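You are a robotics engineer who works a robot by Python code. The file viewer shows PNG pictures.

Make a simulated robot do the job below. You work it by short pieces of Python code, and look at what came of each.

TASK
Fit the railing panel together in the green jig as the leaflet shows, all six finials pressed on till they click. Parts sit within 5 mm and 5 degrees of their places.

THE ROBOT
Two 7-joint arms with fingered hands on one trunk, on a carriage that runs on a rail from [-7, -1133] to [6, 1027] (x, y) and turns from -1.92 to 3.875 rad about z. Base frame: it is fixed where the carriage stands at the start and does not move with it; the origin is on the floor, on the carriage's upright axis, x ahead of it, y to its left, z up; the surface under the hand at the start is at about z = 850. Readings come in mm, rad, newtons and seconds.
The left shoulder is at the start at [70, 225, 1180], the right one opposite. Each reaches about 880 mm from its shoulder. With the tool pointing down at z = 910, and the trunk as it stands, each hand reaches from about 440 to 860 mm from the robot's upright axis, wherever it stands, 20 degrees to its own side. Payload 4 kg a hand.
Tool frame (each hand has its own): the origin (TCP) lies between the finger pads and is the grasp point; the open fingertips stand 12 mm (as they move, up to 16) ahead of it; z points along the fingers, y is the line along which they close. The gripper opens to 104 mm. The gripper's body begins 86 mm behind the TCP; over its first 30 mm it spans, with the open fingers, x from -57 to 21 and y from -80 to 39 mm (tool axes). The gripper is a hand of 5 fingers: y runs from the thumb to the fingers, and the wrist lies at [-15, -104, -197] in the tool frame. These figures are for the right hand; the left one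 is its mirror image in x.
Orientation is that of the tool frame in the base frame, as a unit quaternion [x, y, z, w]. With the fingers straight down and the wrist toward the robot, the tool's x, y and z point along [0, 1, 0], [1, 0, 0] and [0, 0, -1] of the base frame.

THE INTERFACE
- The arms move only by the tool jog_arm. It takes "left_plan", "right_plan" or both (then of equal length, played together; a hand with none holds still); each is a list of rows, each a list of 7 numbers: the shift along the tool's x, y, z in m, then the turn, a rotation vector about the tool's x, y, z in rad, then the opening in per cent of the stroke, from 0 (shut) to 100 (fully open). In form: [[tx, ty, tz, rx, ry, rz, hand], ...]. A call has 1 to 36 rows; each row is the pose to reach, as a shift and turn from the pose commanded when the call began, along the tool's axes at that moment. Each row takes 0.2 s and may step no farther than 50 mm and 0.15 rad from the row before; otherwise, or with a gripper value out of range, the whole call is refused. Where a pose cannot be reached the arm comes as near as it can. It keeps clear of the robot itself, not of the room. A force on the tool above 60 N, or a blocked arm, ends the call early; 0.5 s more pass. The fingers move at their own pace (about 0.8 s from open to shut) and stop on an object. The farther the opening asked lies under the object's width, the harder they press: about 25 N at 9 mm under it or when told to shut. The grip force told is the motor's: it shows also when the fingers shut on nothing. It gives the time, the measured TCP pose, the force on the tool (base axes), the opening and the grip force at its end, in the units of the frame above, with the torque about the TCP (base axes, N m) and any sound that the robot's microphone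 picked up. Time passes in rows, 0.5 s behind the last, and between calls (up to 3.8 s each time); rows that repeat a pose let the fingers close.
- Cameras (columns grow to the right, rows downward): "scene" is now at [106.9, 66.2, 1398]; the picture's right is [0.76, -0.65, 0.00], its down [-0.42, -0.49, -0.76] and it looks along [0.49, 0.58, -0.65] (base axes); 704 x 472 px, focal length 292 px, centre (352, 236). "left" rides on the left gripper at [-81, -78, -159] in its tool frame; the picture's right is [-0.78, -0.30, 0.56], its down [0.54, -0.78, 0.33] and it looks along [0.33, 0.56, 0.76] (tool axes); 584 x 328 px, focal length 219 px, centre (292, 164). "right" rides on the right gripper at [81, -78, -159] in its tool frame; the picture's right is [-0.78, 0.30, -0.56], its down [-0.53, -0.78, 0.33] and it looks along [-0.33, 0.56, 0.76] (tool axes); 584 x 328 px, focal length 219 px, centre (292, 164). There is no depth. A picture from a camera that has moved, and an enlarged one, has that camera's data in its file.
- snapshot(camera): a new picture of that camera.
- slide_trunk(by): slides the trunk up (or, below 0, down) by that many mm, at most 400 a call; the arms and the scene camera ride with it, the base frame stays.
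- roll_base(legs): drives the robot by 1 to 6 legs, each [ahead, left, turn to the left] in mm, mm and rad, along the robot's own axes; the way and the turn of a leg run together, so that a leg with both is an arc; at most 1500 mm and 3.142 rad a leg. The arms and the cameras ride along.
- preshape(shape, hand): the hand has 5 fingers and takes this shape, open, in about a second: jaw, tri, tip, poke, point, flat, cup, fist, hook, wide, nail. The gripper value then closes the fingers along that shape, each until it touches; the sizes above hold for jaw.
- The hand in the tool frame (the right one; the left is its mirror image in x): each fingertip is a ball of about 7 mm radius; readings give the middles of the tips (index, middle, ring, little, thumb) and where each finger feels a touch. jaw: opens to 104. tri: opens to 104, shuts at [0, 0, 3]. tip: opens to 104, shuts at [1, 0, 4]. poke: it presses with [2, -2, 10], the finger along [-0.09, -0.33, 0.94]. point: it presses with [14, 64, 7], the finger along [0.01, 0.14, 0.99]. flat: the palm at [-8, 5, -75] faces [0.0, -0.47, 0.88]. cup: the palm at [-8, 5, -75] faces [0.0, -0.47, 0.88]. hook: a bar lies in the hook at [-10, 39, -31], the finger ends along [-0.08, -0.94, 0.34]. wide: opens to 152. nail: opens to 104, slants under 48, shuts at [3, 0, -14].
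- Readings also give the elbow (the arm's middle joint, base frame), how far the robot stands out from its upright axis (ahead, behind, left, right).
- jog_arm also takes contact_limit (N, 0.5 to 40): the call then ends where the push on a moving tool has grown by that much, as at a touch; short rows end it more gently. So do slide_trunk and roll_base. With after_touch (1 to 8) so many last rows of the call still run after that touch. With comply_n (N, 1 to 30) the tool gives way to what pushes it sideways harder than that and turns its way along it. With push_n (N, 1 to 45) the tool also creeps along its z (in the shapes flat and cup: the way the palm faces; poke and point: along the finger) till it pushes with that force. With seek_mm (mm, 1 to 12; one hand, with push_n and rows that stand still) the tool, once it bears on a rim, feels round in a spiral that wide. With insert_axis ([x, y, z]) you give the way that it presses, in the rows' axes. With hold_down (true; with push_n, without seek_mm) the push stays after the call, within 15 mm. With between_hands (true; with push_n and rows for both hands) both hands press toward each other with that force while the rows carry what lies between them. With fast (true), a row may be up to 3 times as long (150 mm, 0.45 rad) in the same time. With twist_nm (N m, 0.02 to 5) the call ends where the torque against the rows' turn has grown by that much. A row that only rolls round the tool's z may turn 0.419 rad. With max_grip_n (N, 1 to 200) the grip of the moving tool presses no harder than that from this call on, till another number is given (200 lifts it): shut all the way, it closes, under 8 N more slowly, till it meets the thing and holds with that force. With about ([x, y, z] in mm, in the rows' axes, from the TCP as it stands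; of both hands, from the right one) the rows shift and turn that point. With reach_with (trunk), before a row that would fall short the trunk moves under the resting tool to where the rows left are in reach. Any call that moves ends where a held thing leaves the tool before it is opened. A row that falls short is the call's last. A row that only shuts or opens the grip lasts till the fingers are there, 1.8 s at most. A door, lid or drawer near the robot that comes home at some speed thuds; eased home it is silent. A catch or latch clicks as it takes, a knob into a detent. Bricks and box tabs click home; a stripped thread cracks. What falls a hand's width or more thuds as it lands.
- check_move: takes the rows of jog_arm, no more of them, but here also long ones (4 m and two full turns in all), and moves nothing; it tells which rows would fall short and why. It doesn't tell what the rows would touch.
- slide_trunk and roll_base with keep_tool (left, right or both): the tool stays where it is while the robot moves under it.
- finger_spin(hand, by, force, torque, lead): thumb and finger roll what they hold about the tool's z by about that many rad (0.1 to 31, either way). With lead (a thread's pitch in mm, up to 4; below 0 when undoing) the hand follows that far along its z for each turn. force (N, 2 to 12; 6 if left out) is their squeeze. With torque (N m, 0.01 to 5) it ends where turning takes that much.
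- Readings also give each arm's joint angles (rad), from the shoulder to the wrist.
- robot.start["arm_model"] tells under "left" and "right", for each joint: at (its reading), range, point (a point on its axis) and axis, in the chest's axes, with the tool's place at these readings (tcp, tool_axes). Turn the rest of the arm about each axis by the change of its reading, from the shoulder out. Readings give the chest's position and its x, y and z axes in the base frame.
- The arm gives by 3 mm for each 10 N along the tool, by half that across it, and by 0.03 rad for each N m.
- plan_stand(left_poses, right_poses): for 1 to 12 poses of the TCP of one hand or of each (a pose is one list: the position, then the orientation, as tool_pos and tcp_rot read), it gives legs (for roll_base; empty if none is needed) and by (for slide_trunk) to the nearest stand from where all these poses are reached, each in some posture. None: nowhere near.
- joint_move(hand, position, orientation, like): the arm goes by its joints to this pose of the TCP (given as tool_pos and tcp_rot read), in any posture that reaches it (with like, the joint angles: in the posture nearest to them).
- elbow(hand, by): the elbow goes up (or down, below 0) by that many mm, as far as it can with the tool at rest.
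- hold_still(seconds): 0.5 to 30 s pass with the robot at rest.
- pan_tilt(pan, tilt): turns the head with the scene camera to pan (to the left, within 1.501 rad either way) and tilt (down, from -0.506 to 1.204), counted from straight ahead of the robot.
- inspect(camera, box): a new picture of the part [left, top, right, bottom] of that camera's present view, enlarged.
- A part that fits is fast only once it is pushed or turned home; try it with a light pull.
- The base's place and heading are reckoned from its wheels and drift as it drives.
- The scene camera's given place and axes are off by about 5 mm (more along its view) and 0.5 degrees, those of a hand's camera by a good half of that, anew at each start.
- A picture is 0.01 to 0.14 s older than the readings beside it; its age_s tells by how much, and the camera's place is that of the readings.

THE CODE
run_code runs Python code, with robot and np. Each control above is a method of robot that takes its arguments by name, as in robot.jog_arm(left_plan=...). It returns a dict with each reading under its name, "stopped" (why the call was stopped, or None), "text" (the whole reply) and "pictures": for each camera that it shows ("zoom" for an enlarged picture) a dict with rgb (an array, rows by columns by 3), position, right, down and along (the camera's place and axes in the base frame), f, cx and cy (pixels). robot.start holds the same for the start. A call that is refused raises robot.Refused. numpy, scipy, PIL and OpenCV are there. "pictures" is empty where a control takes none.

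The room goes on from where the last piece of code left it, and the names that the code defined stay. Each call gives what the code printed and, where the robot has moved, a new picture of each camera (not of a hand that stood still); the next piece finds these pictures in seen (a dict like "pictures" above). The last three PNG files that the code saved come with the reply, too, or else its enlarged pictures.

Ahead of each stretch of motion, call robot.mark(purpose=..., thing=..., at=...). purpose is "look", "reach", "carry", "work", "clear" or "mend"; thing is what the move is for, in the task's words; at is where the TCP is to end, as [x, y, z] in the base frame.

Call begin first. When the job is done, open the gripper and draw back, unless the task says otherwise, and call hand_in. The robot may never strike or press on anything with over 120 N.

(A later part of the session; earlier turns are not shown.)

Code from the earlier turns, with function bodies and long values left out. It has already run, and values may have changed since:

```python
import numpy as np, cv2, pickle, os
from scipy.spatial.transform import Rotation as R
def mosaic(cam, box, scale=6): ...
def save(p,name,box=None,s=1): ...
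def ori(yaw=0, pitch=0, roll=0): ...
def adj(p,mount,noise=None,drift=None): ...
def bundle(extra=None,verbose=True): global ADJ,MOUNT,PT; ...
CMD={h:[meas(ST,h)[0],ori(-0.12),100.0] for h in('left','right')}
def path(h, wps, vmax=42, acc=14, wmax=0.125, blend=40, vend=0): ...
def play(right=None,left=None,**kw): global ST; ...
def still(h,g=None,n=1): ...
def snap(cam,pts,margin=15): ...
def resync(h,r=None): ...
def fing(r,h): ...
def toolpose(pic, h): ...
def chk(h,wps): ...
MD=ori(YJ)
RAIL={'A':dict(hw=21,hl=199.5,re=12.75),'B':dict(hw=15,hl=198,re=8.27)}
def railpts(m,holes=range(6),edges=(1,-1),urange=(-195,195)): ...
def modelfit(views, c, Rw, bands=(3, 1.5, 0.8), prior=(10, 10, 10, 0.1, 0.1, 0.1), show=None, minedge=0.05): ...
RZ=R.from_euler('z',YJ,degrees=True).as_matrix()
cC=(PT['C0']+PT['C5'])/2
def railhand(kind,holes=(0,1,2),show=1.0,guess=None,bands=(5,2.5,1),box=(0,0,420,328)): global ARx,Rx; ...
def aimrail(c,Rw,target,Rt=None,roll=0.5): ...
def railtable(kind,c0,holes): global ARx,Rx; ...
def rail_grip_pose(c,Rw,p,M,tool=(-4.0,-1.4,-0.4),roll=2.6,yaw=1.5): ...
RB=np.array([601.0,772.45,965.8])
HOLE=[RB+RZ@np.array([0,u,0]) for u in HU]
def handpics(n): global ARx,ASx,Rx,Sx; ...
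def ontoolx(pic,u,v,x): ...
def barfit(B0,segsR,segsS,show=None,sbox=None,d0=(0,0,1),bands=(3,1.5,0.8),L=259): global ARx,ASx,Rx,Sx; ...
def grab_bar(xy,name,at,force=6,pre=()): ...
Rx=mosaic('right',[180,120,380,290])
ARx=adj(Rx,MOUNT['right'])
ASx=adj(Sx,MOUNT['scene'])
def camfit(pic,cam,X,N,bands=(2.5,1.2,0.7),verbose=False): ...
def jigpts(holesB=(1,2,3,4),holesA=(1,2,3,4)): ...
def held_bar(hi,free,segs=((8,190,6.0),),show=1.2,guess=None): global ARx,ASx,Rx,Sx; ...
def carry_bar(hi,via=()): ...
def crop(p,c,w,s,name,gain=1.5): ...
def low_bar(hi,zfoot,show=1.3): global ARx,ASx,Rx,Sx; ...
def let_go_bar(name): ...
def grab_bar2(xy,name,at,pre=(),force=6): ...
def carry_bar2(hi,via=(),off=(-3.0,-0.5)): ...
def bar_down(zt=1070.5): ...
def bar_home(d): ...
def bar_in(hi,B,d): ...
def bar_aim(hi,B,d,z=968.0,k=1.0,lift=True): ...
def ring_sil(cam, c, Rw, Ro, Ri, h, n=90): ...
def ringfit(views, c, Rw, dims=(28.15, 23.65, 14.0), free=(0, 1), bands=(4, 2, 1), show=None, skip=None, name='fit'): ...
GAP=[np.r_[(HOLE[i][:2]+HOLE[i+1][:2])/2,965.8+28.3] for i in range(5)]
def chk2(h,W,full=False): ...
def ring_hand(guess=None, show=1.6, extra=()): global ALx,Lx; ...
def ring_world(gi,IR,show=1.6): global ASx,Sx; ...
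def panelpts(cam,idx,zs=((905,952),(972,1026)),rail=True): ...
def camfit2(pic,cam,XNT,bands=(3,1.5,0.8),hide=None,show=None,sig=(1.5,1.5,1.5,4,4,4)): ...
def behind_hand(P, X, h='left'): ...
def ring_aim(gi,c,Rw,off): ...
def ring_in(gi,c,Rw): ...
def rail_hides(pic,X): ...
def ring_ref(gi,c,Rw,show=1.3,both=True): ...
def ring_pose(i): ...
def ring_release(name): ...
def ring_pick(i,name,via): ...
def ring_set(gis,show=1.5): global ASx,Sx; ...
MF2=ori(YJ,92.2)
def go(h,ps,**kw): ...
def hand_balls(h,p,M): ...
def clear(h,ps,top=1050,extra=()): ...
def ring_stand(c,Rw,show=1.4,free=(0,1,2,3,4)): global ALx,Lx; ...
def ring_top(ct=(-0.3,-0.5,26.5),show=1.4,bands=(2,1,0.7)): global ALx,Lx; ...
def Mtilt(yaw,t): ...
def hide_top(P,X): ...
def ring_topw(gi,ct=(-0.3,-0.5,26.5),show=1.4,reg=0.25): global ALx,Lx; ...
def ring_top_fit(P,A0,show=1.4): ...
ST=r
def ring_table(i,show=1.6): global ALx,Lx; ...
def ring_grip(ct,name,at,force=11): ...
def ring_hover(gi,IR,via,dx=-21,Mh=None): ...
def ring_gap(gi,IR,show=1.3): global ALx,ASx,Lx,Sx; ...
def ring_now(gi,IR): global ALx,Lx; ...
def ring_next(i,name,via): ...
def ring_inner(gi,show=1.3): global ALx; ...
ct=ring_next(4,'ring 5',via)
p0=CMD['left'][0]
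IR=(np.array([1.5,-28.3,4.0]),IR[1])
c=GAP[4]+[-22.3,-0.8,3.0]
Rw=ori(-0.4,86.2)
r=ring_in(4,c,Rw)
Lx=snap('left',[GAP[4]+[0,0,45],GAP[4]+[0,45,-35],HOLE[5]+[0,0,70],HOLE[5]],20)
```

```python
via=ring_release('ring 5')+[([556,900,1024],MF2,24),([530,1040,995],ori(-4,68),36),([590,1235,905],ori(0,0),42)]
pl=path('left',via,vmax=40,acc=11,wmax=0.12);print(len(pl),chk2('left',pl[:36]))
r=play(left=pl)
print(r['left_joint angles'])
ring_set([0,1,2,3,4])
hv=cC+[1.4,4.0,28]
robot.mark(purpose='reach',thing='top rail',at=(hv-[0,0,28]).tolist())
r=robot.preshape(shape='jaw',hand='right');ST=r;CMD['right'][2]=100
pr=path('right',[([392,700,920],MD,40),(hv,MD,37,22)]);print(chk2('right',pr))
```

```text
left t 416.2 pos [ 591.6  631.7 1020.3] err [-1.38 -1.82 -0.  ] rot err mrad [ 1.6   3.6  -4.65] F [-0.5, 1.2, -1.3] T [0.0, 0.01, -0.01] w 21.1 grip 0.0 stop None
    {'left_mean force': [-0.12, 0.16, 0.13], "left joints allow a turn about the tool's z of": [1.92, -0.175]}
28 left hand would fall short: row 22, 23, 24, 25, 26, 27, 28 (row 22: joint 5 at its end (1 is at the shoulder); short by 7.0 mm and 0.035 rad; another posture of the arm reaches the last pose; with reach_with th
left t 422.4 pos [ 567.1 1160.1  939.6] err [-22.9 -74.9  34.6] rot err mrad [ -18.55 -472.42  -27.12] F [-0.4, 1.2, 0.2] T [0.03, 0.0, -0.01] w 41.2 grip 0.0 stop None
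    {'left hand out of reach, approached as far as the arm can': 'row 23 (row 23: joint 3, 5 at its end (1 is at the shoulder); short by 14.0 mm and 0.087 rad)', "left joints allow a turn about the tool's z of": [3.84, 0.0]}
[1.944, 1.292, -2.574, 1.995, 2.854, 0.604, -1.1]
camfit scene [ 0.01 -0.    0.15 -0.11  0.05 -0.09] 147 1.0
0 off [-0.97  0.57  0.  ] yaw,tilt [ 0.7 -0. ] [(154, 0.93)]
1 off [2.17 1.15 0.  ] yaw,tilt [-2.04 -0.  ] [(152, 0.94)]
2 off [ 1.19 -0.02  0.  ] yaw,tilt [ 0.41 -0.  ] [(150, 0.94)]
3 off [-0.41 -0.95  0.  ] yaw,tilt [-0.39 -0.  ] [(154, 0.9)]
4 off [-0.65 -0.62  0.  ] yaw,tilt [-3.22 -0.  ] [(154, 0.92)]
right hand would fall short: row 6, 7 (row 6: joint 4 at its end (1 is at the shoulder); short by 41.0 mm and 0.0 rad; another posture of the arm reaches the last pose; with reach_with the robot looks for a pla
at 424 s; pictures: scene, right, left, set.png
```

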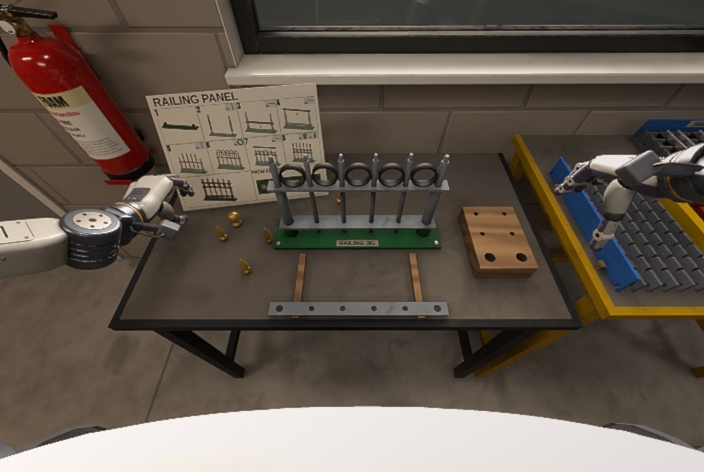

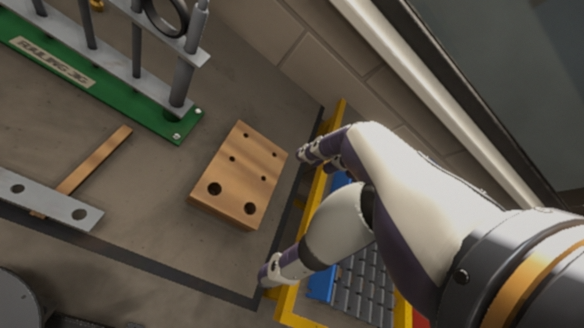

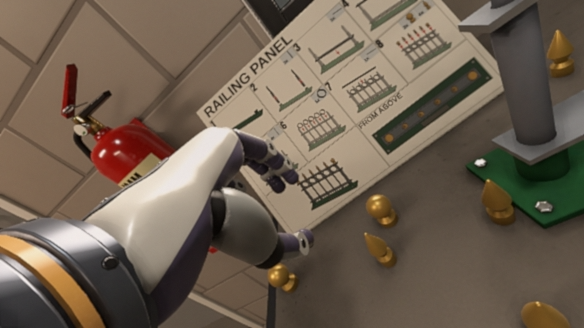

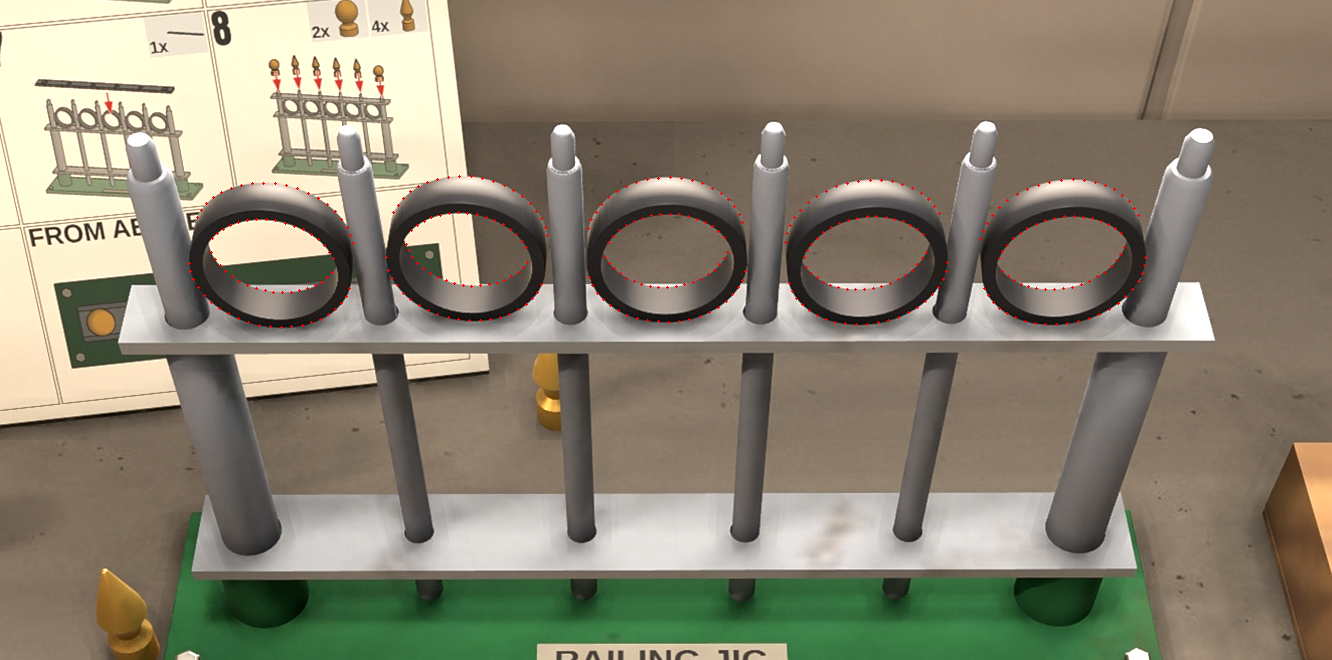

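```python
resync('left')
for W in ([([470,590,950],MD,45),(hv+[12,-25,45],MD,38),(hv,MD,37,22)],[([490,600,900],MD,45),(hv+[12,-25,35],MD,38),(hv,MD,37,22)]):
    pr=path('right',W);t=chk2('right',pr);print(t,clear('right',pr))
    if t.startswith('every'): break
if t.startswith('every'):
    r=go('right',pr);print(r['right_joint angles'])
    ctl=railtable('B',cC,[0,1,2])
```

```text
every row is in reach {'panel': (69.9, 'idxPIP'), 'rail': (66.1, 'midPIP'), 'leaf': (452.6, 'cam')}
right t 429.4 pos [383.8 778.7 827.6] err [1.66 0.88 0.25] rot err mrad [-4.24  1.43 -1.85] F [-0.1, 0.4, 2.0] T [0.03, 0.01, 0.01] w 39.4 grip 0.1 stop None
    {"right joints allow a turn about the tool's z of": [1.222, -1.571]}
[1.059, 0.368, -1.855, 2.119, 0.302, -1.656, 1.876]
rail [379.66 772.91 800.28] [-0.29 -0.71 -6.1 ] in tool [-5.46 -2.49 28.75] [(157, 0.96)]
at 429 s; pictures: scene, right, fit0.png
```

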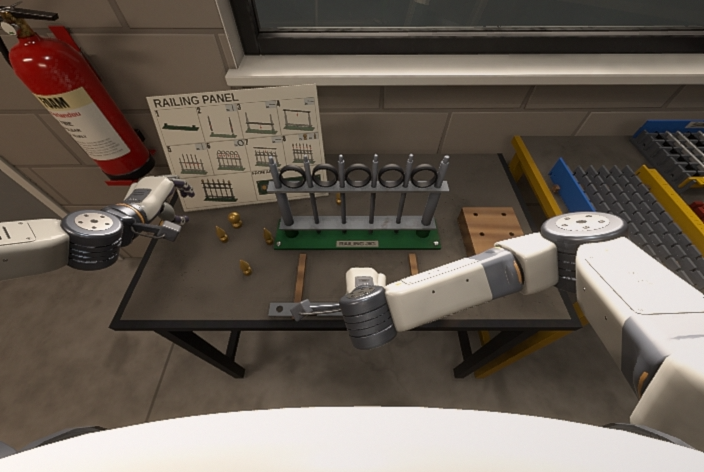

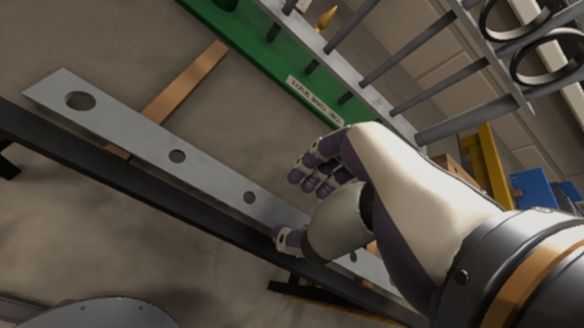

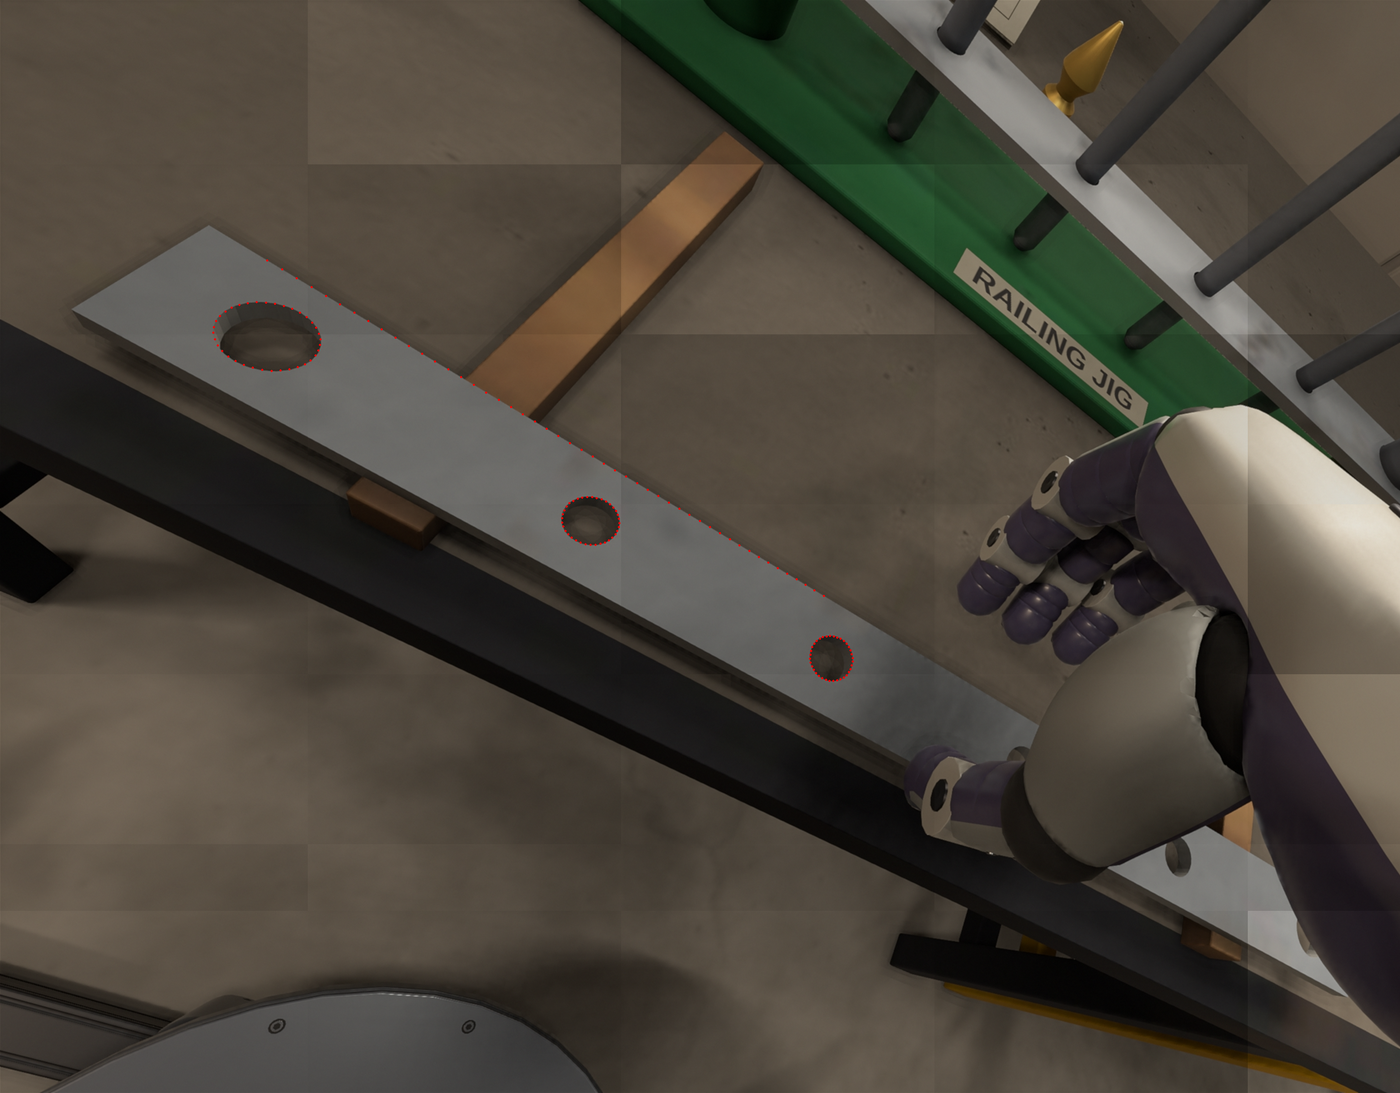

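```python
p,M=toolpose(Rx,'right')
c,Rw,info=modelfit([(ARx,*railpts(RAIL['B'],[0,1,2],(1,),(45,190)))],cC,RZ,prior=(5,5,5,.003,.003,.02))
g,Mg=rail_grip_pose(c,Rw,p,M,tool=(-3.2,-1.4,-0.4));print(g,CMD['right'][0])
r=go('right',path('right',[(g,Mg,37,12)],acc=7))
r=play(right=still('right',0,2),max_grip_n=7);fing(r,'right')
c,Rw,IH=railhand('B',guess=(np.array([-3.2,-1.4,-0.4]),Mg.T@RZ))
```

```text
[380.92 775.53 798.37] [382.14 777.82 827.35]
right t 430.6 pos [382.2 775.7 798.5] err [1.28 0.17 0.13] rot err mrad [-3.35  3.01 -1.97] F [0.0, -0.1, 0.0] T [0.0, -0.03, 0.01] w 39.4 grip 0.0 stop None
    {"right joints allow a turn about the tool's z of": [1.222, -1.745]}
right t 432.2 pos [381.9 774.8 798.9] err [ 0.98 -0.73  0.53] rot err mrad [-0.53  3.04 -1.97] F [0.4, -0.4, 0.7] T [0.02, 0.03, 0.09] w 23.7 grip 6.8 stop None
    {'right_mean force': [0.37, -0.07, 0.19], 'right_touch': [[5.9, 12.0, 3.8], [-10.6, 11.0, 3.8], [-27.5, 11.1, 1.7], None, [0.1, -18.9, 3.1]], "right joints allow a turn about the tool's z of": [1.222, -1.745]}
   tips [[6.5, 16.1, 3.9], [-11.1, 17.2, 3.4], [-27.8, 16.6, 0.4], [-43.6, 13.9, -12.7], [0.1, -23.7, 2.7]] touch [[5.9, 12.0, 3.8], [-10.6, 11.0, 3.8], [-27.5, 11.1, 1.7], None, [0.1, -18.9, 3.1]] meanF [0.37, -0.07, 0.19]
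rail centre [379.48 773.69 798.99] rot mrad [ 0.99 -5.78 -9.62] in tool [-2.9  -2.49 -0.19] [-47.59  -8.21 -28.77] [(158, 0.92)]
at 432 s; pictures: scene, right, fit0.png
```

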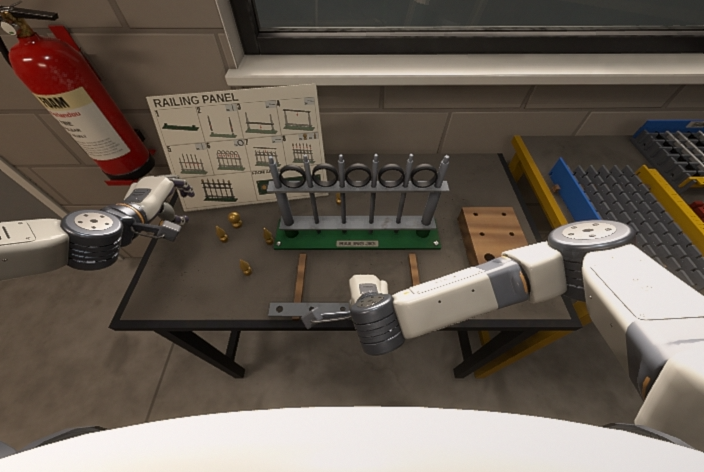

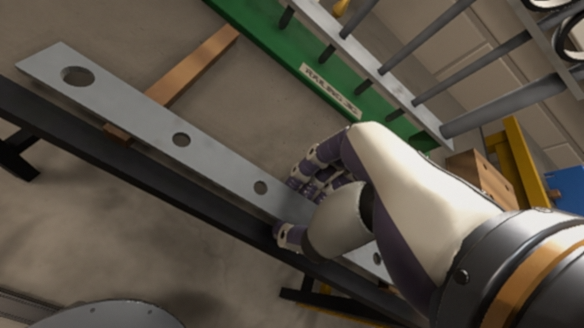

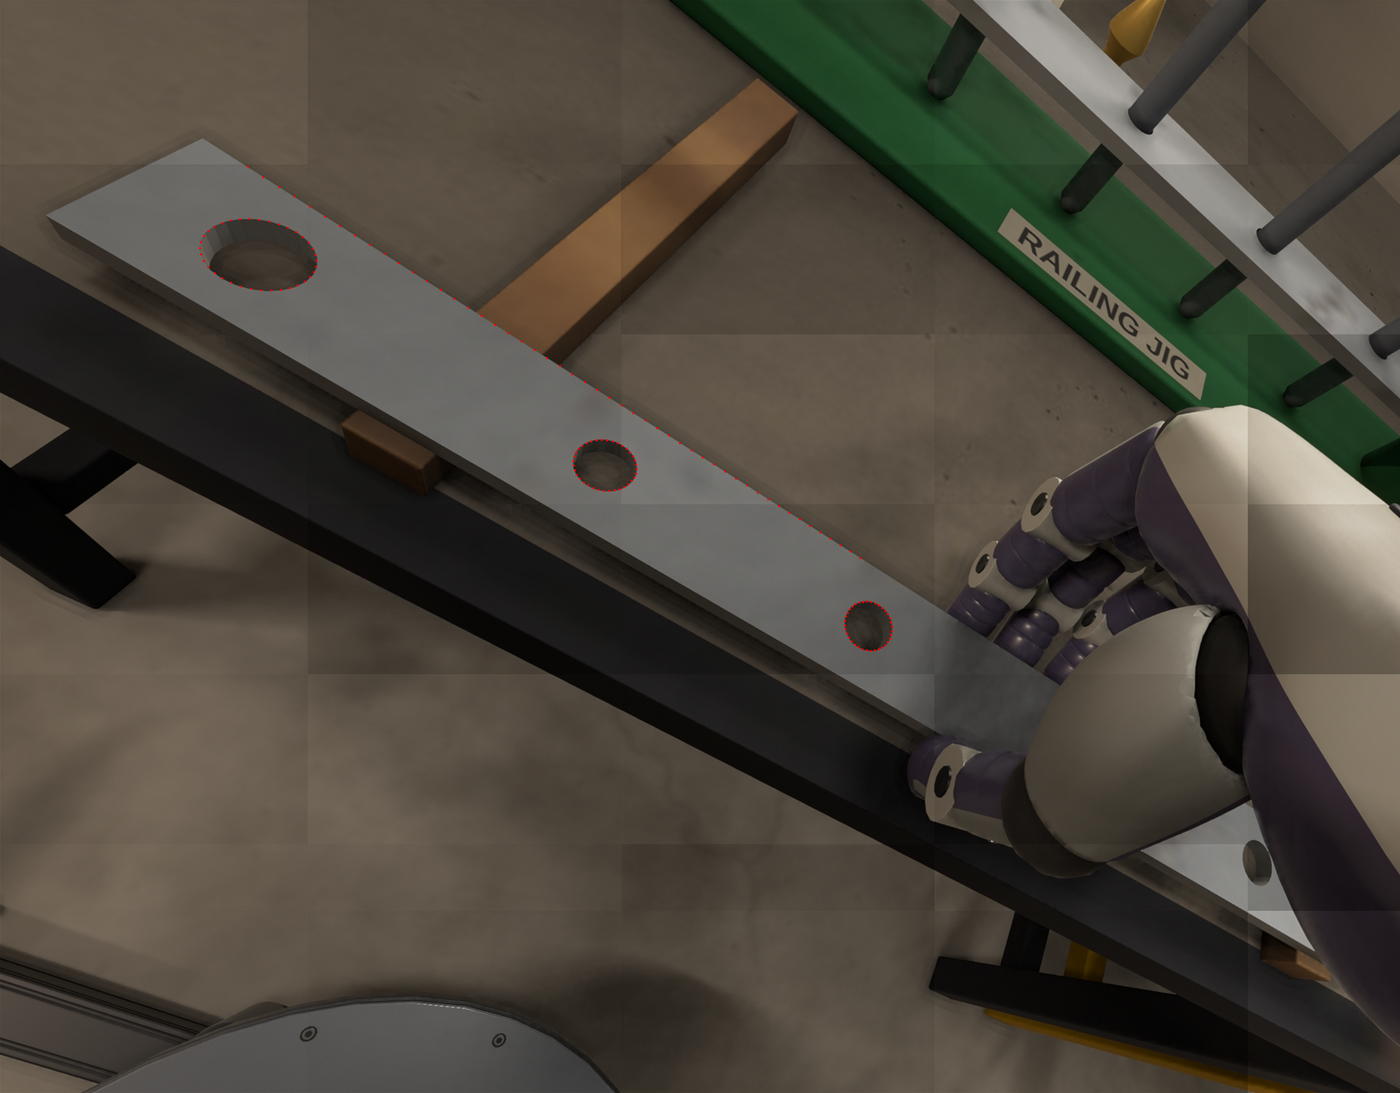

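```python
r=play(right=still('right',0,2),max_grip_n=15);fing(r,'right')
TOP=np.r_[RB[:2],965.8+56.6+6]
robot.mark(purpose='carry',thing='top rail',at=(TOP+[2,3,0]).tolist())
p0,M0=CMD['right'][:2]
r=go('right',path('right',[(p0+[3,0,40],M0,0,14)],acc=6));fing(r,'right')
c,Rw,IH=railhand('B',guess=IH)
```

```text
right t 433.0 pos [382.1 774.9 799. ] err [ 1.18 -0.63  0.63] rot err mrad [-0.53  3.04 -1.97] F [0.8, 0.5, 0.5] T [0.02, -0.04, 0.09] w 21.8 grip 14.9 stop None
    {'right_mean force': [0.33, 0.24, 0.29], 'right_touch': [[5.7, 11.6, 4.3], [-10.2, 10.9, 3.9], [-27.2, 10.7, -0.4], None, [-0.5, -19.0, 3.1]], "right joints allow a turn about the tool's z of": [1.222, -1.745]}
   tips [[4.7, 14.9, 4.4], [-10.9, 15.6, 3.1], [-26.5, 14.9, 0.6], [-43.2, 11.7, -12.0], [0.1, -23.7, 2.7]] touch [[5.7, 11.6, 4.3], [-10.2, 10.9, 3.9], [-27.2, 10.7, -0.4], None, [-0.5, -19.0, 3.1]] meanF [0.33, 0.24, 0.29]
right t 434.5 pos [385.6 775.7 839.2] err [1.68 0.17 0.83] rot err mrad [-1.93  1.68 -4.83] F [-0.8, 0.4, -5.5] T [-0.01, -0.04, 0.05] w 21.4 grip 14.9 stop None
    {'right_touch': [[5.8, 12.2, 3.0], [-10.6, 11.0, 3.1], [-27.7, 9.2, 1.4], None, [-0.5, -17.8, 3.0]], "right joints allow a turn about the tool's z of": [1.222, -1.745]}
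   tips [[5.8, 16.8, 3.9], [-10.9, 15.6, 3.1], [-28.0, 14.4, 0.6], [-43.2, 11.7, -12.0], [1.3, -23.0, 3.6]] touch [[5.8, 12.2, 3.0], [-10.6, 11.0, 3.1], [-27.7, 9.2, 1.4], None, [-0.5, -17.8, 3.0]] meanF None
rail centre [382.7  773.89 840.04] rot mrad [ -1.42 -11.98 -54.55] in tool [-2.75 -2.49  0.72] [-50.17 -15.8  -70.63] [(158, 0.94)]
at 435 s; pictures: scene, right, fit0.png
```

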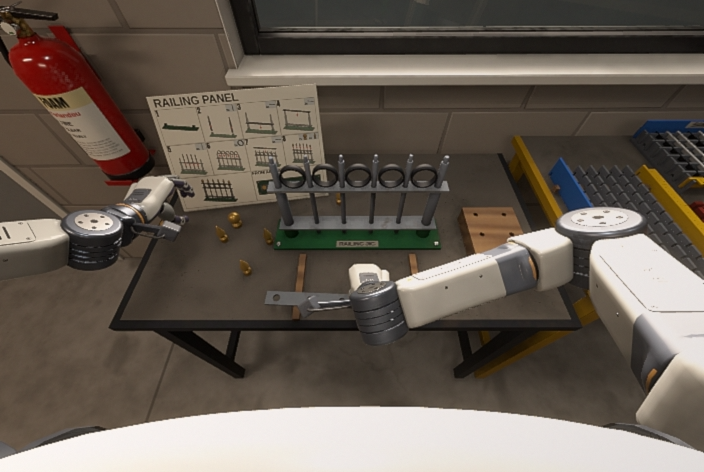

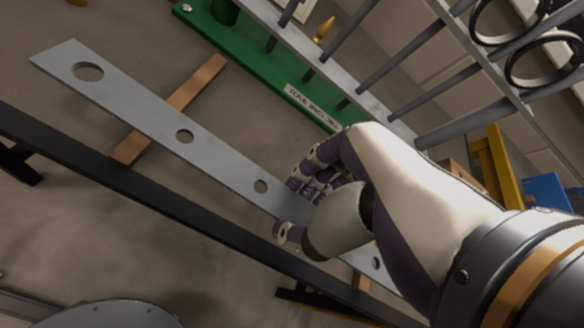

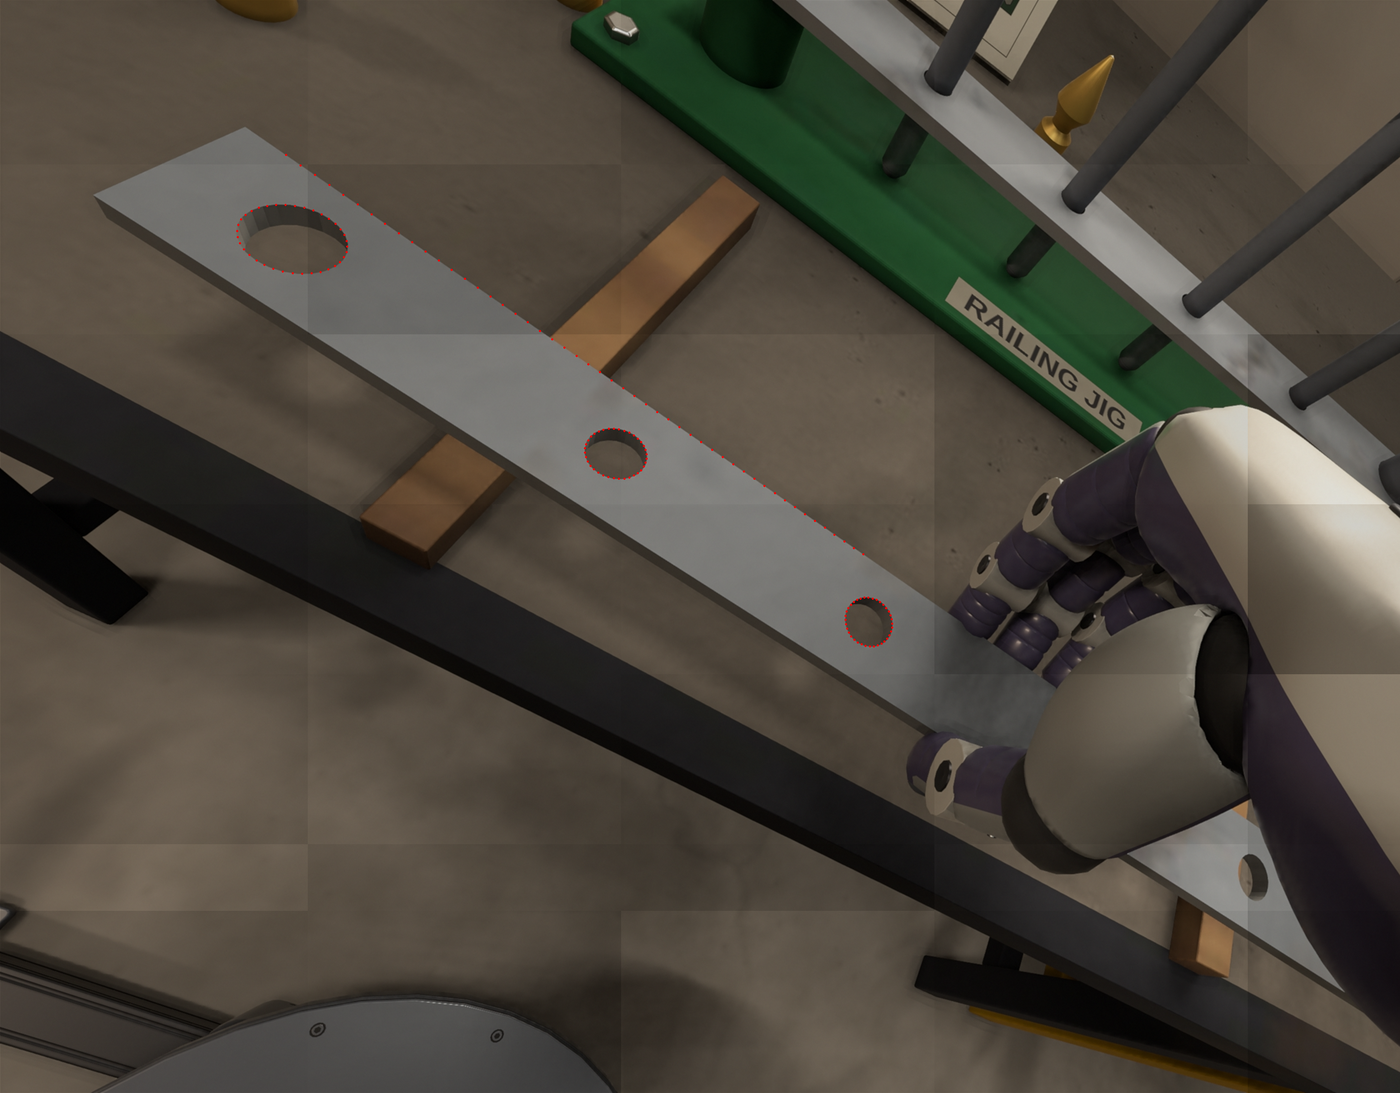

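```python
p1,M1=aimrail(c,Rw,np.r_[RB[:2],1060.5])
W=[([455,776,925],None,0),([530,p1[1],1072],M1,0),(p1+[-6,0,17],M1,0,None,14),(p1,M1,0,10)]
pr=path('right',W,vmax=30,acc=6,wmax=0.06);print(len(pr),p1)
r=go('right',pr);fing(r,'right')
c,Rw,IH=railhand('B',guess=IH)
print(c-np.r_[RB[:2],1060.5],R.from_matrix(Rw@RZ.T).as_rotvec()*1e3)
Sx=snap('scene',[HOLE[0]+[0,30,110],HOLE[5]+[0,-30,110],HOLE[0]-[0,0,130],HOLE[5]-[0,0,130]],16);save(Sx,'a.png')
```

```text
20 [ 602.13  774.15 1058.82]
right t 438.9 pos [ 604.6  775.3 1058.8] err [ 2.47  1.15 -0.02] rot err mrad [-2.06  1.53 -3.07] F [-0.7, 0.5, -5.8] T [-0.02, -0.01, 0.02] w 19.9 grip 15.1 stop None
    {'right_touch': [[6.1, 11.7, 3.6], [-9.9, 11.2, 3.6], [-26.3, 9.8, 1.6], None, [-0.4, -18.2, 3.1]], "right joints allow a turn about the tool's z of": [2.269, -2.618]}
   tips [[6.1, 15.8, 4.6], [-10.9, 15.6, 3.1], [-28.0, 14.4, 0.6], [-43.2, 11.7, -12.0], [0.0, -22.9, 2.1]] touch [[6.1, 11.7, 3.6], [-9.9, 11.2, 3.6], [-26.3, 9.8, 1.6], None, [-0.4, -18.2, 3.1]] meanF None
rail centre [ 603.11  772.53 1058.63] rot mrad [ -7.22 -18.29   1.76] in tool [-2.88 -2.56  1.15] [-55.92 -27.22 -64.98] [(158, 0.93)]
[ 2.11  0.08 -1.87] [ -7.28 -18.26   8.39]
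at 439 s; pictures: scene, right, fit0.png, a.png
```

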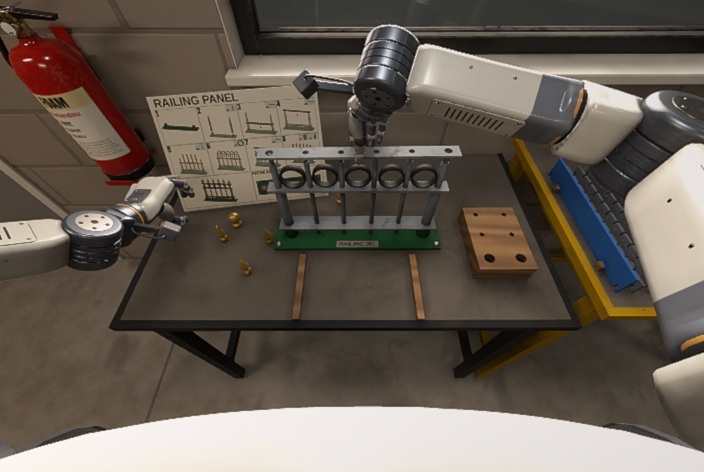

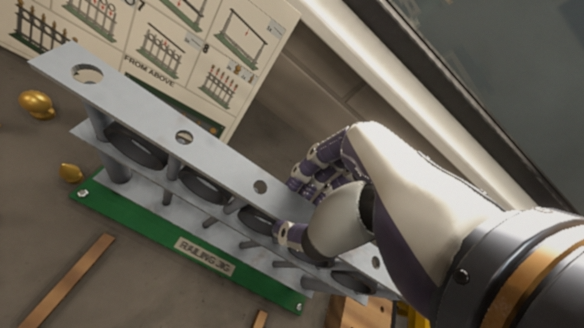

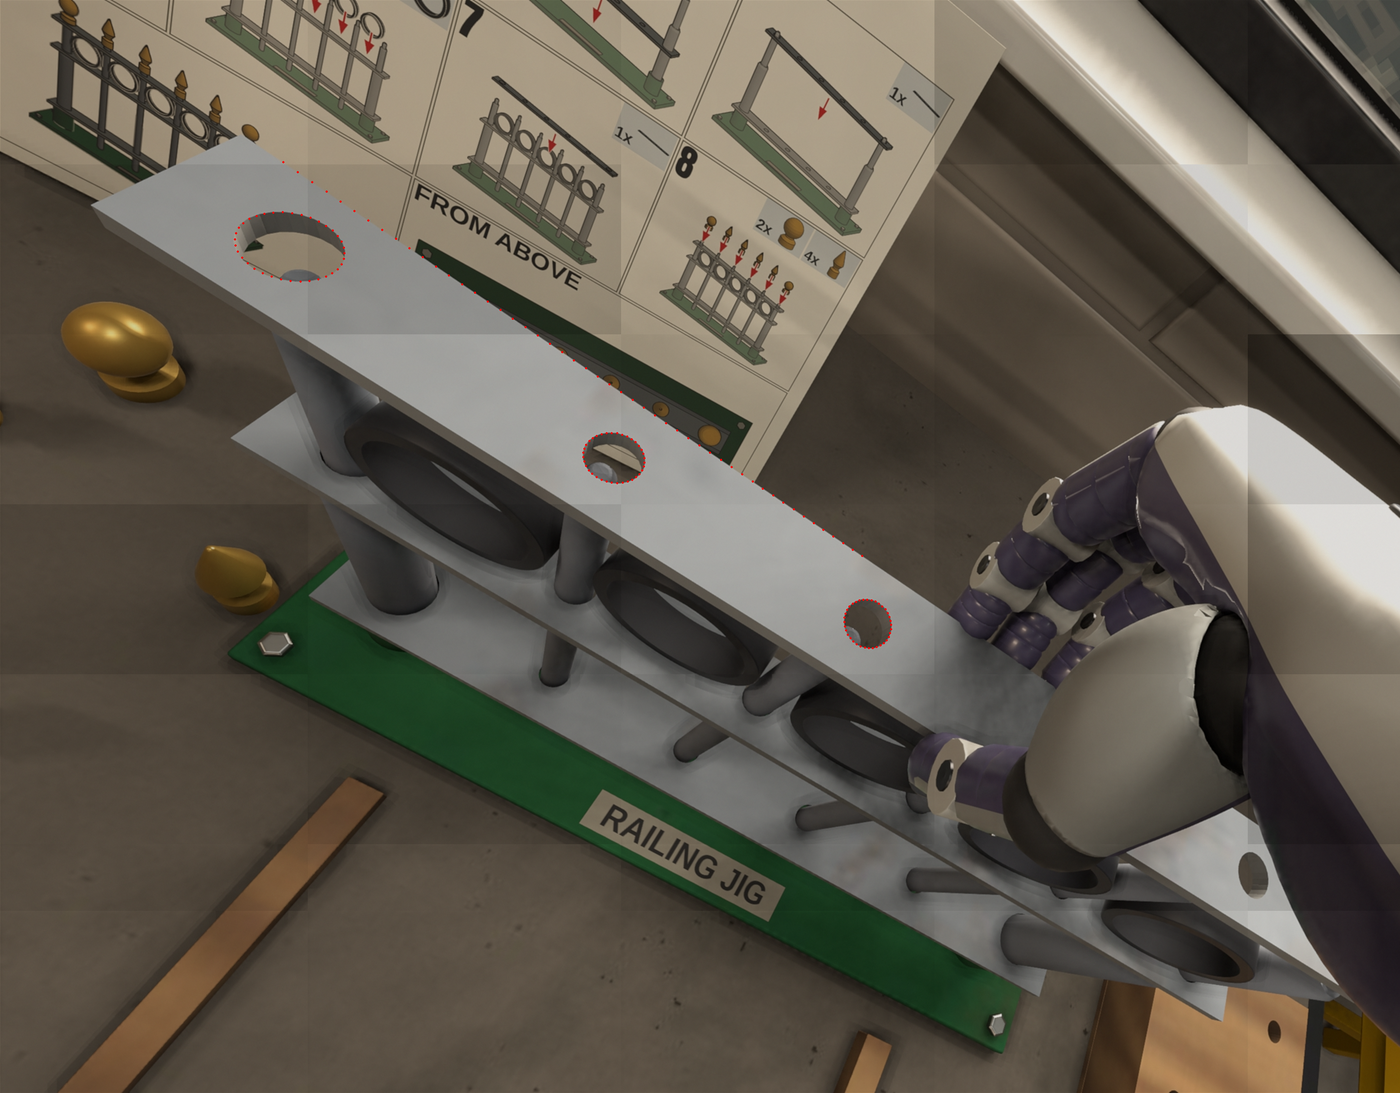

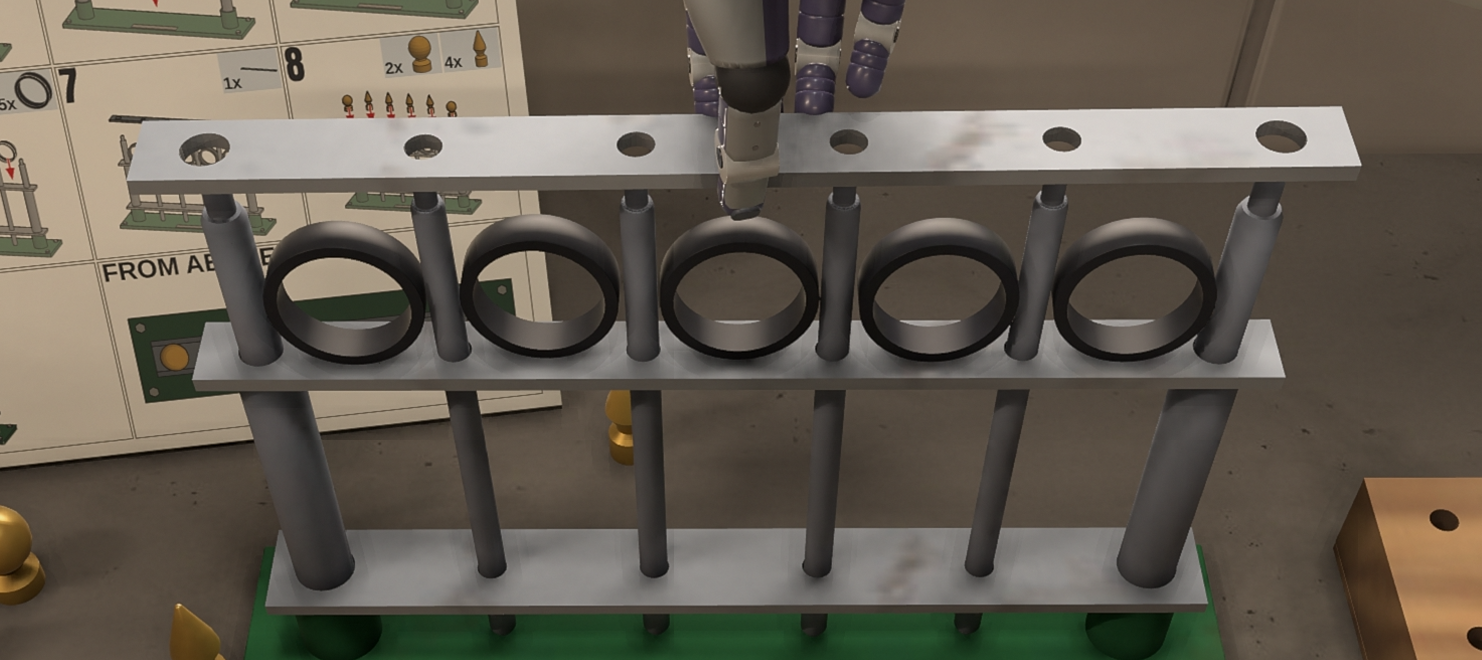

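```python
def rail_both(c,Rw,show=1.0,zt=(972,1000)):
    global Rx,ARx,Sx,ASx
    Sx=snap('scene',[HOLE[0]+[0,30,110],HOLE[5]+[0,-30,110],HOLE[0]-[0,0,130],HOLE[5]-[0,0,130]],16)
    X,N=jigpts((),());A0=adj(Sx,MOUNT['scene'])
    ASx=camfit2(Sx,'scene',panelpts(A0['position'],(1,2,3,4),zs=((850,925),)),sig=(1,1,1,1.5,1.5,1.5))
    Rx=mosaic('right',[0,0,420,328]);ARx=adj(Rx,MOUNT['right'])
    XS,NS=railpts(RAIL['B'],range(6),(1,),(-190,190));k=~((np.abs(XS[:,1]+15)<40)&(XS[:,0]>14));XR,NR=railpts(RAIL['B'],(0,1,2),(1,),(45,195))
    for nm,v in (('hand',[(ARx,XR,NR)]),('both',[(ASx,XS[k],NS[k]),(ARx,XR,NR)])):
        c2,R2,info=modelfit(v,c,Rw,bands=(3,1.5,0.8),prior=(5,5,5,.1,.03,.1),show=show if nm=='both' else None)
        print(nm,c2-np.r_[RB[:2],0],R.from_matrix(R2@RZ.T).as_rotvec()*1e3,info)
    return c2,R2
c,Rw=rail_both(c,Rw)
```

```text
camfit2 scene [ 0.44 -0.34  0.48  0.24  0.46  0.62] 335 0.78
hand [   2.17    0.07 1058.58] [ -6.85 -17.79   8.83] [(158, 0.92)]
both [   2.42   -0.02 1057.74] [ -4.22 -12.19   8.39] [(317, 0.96), (158, 0.55)]
at 439 s; pictures: fit0.png, fit1.png
```

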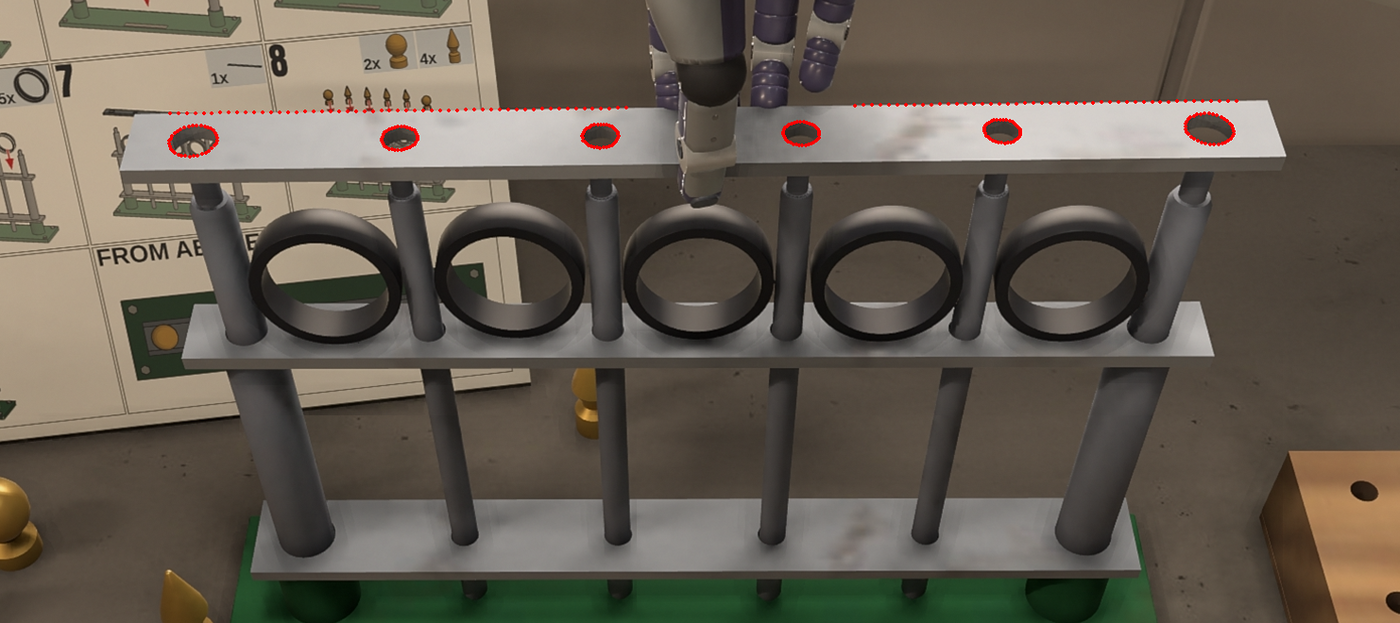

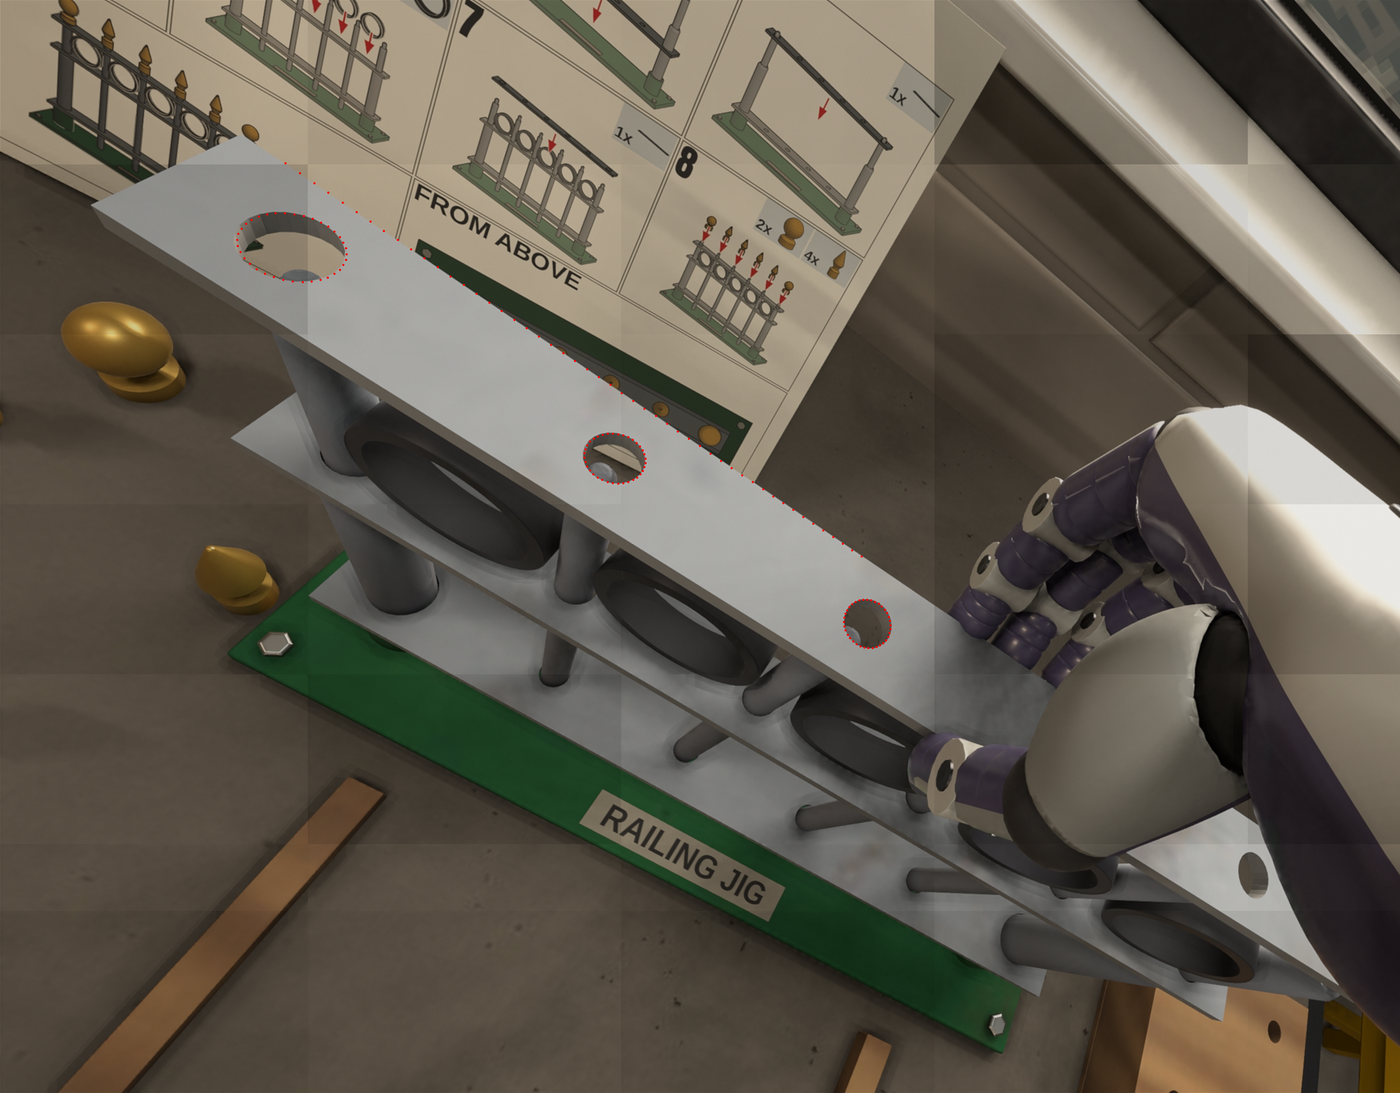

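```python
robot.mark(purpose='carry',thing='top rail',at=(TOP+[2,3,0]).tolist())
p1,M1=aimrail(c,Rw,np.r_[RB[:2],1056.0],roll=0.8)
ps=path('right',[(p1,M1,0,3,1.5),(p1-[0,0,13.5],M1,0,4)],acc=3,wmax=0.05)
r=go('right',ps,contact_limit=4);fing(r,'right')
c,Rw,IH=railhand('B',guess=IH,show=None);c,Rw=rail_both(c,Rw)
```

```text
right t 440.9 pos [ 602.3  774.8 1042.5] err [ 2.56  0.62 -1.1 ] rot err mrad [-5.18 -0.79 -5.79] F [-0.3, 0.7, -5.7] T [0.0, -0.03, -0.01] w 19.9 grip 15.2 stop None
    {'right_touch': [[6.2, 11.9, 3.1], [-11.2, 10.9, 3.4], [-27.1, 10.4, 0.4], None, [-1.2, -18.5, 2.9]], "right joints allow a turn about the tool's z of": [2.269, -2.618]}
   tips [[5.9, 17.4, 3.8], [-10.9, 15.6, 3.1], [-28.0, 14.4, 0.6], [-43.2, 11.7, -12.0], [0.0, -22.9, 2.1]] touch [[6.2, 11.9, 3.1], [-11.2, 10.9, 3.4], [-27.1, 10.4, 0.4], None, [-1.2, -18.5, 2.9]] meanF None
rail centre [ 599.94  770.28 1043.7 ] rot mrad [-15.58  -4.61  -7.75] in tool [-2.96 -2.38  1.19] [-64.52 -21.63 -63.58] [(158, 0.79)]
camfit2 scene [ 0.31 -0.48  0.53  0.45  0.37  0.65] 336 0.77
hand [  -1.03   -2.19 1043.61] [-14.62  -5.96  -0.62] [(155, 0.83)]
both [  -1.01   -2.16 1043.6 ] [-14.4   -8.54  -0.36] [(256, 0.62), (156, 0.84)]
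at 441 s; pictures: scene, right, fit0.png, fit1.png
```

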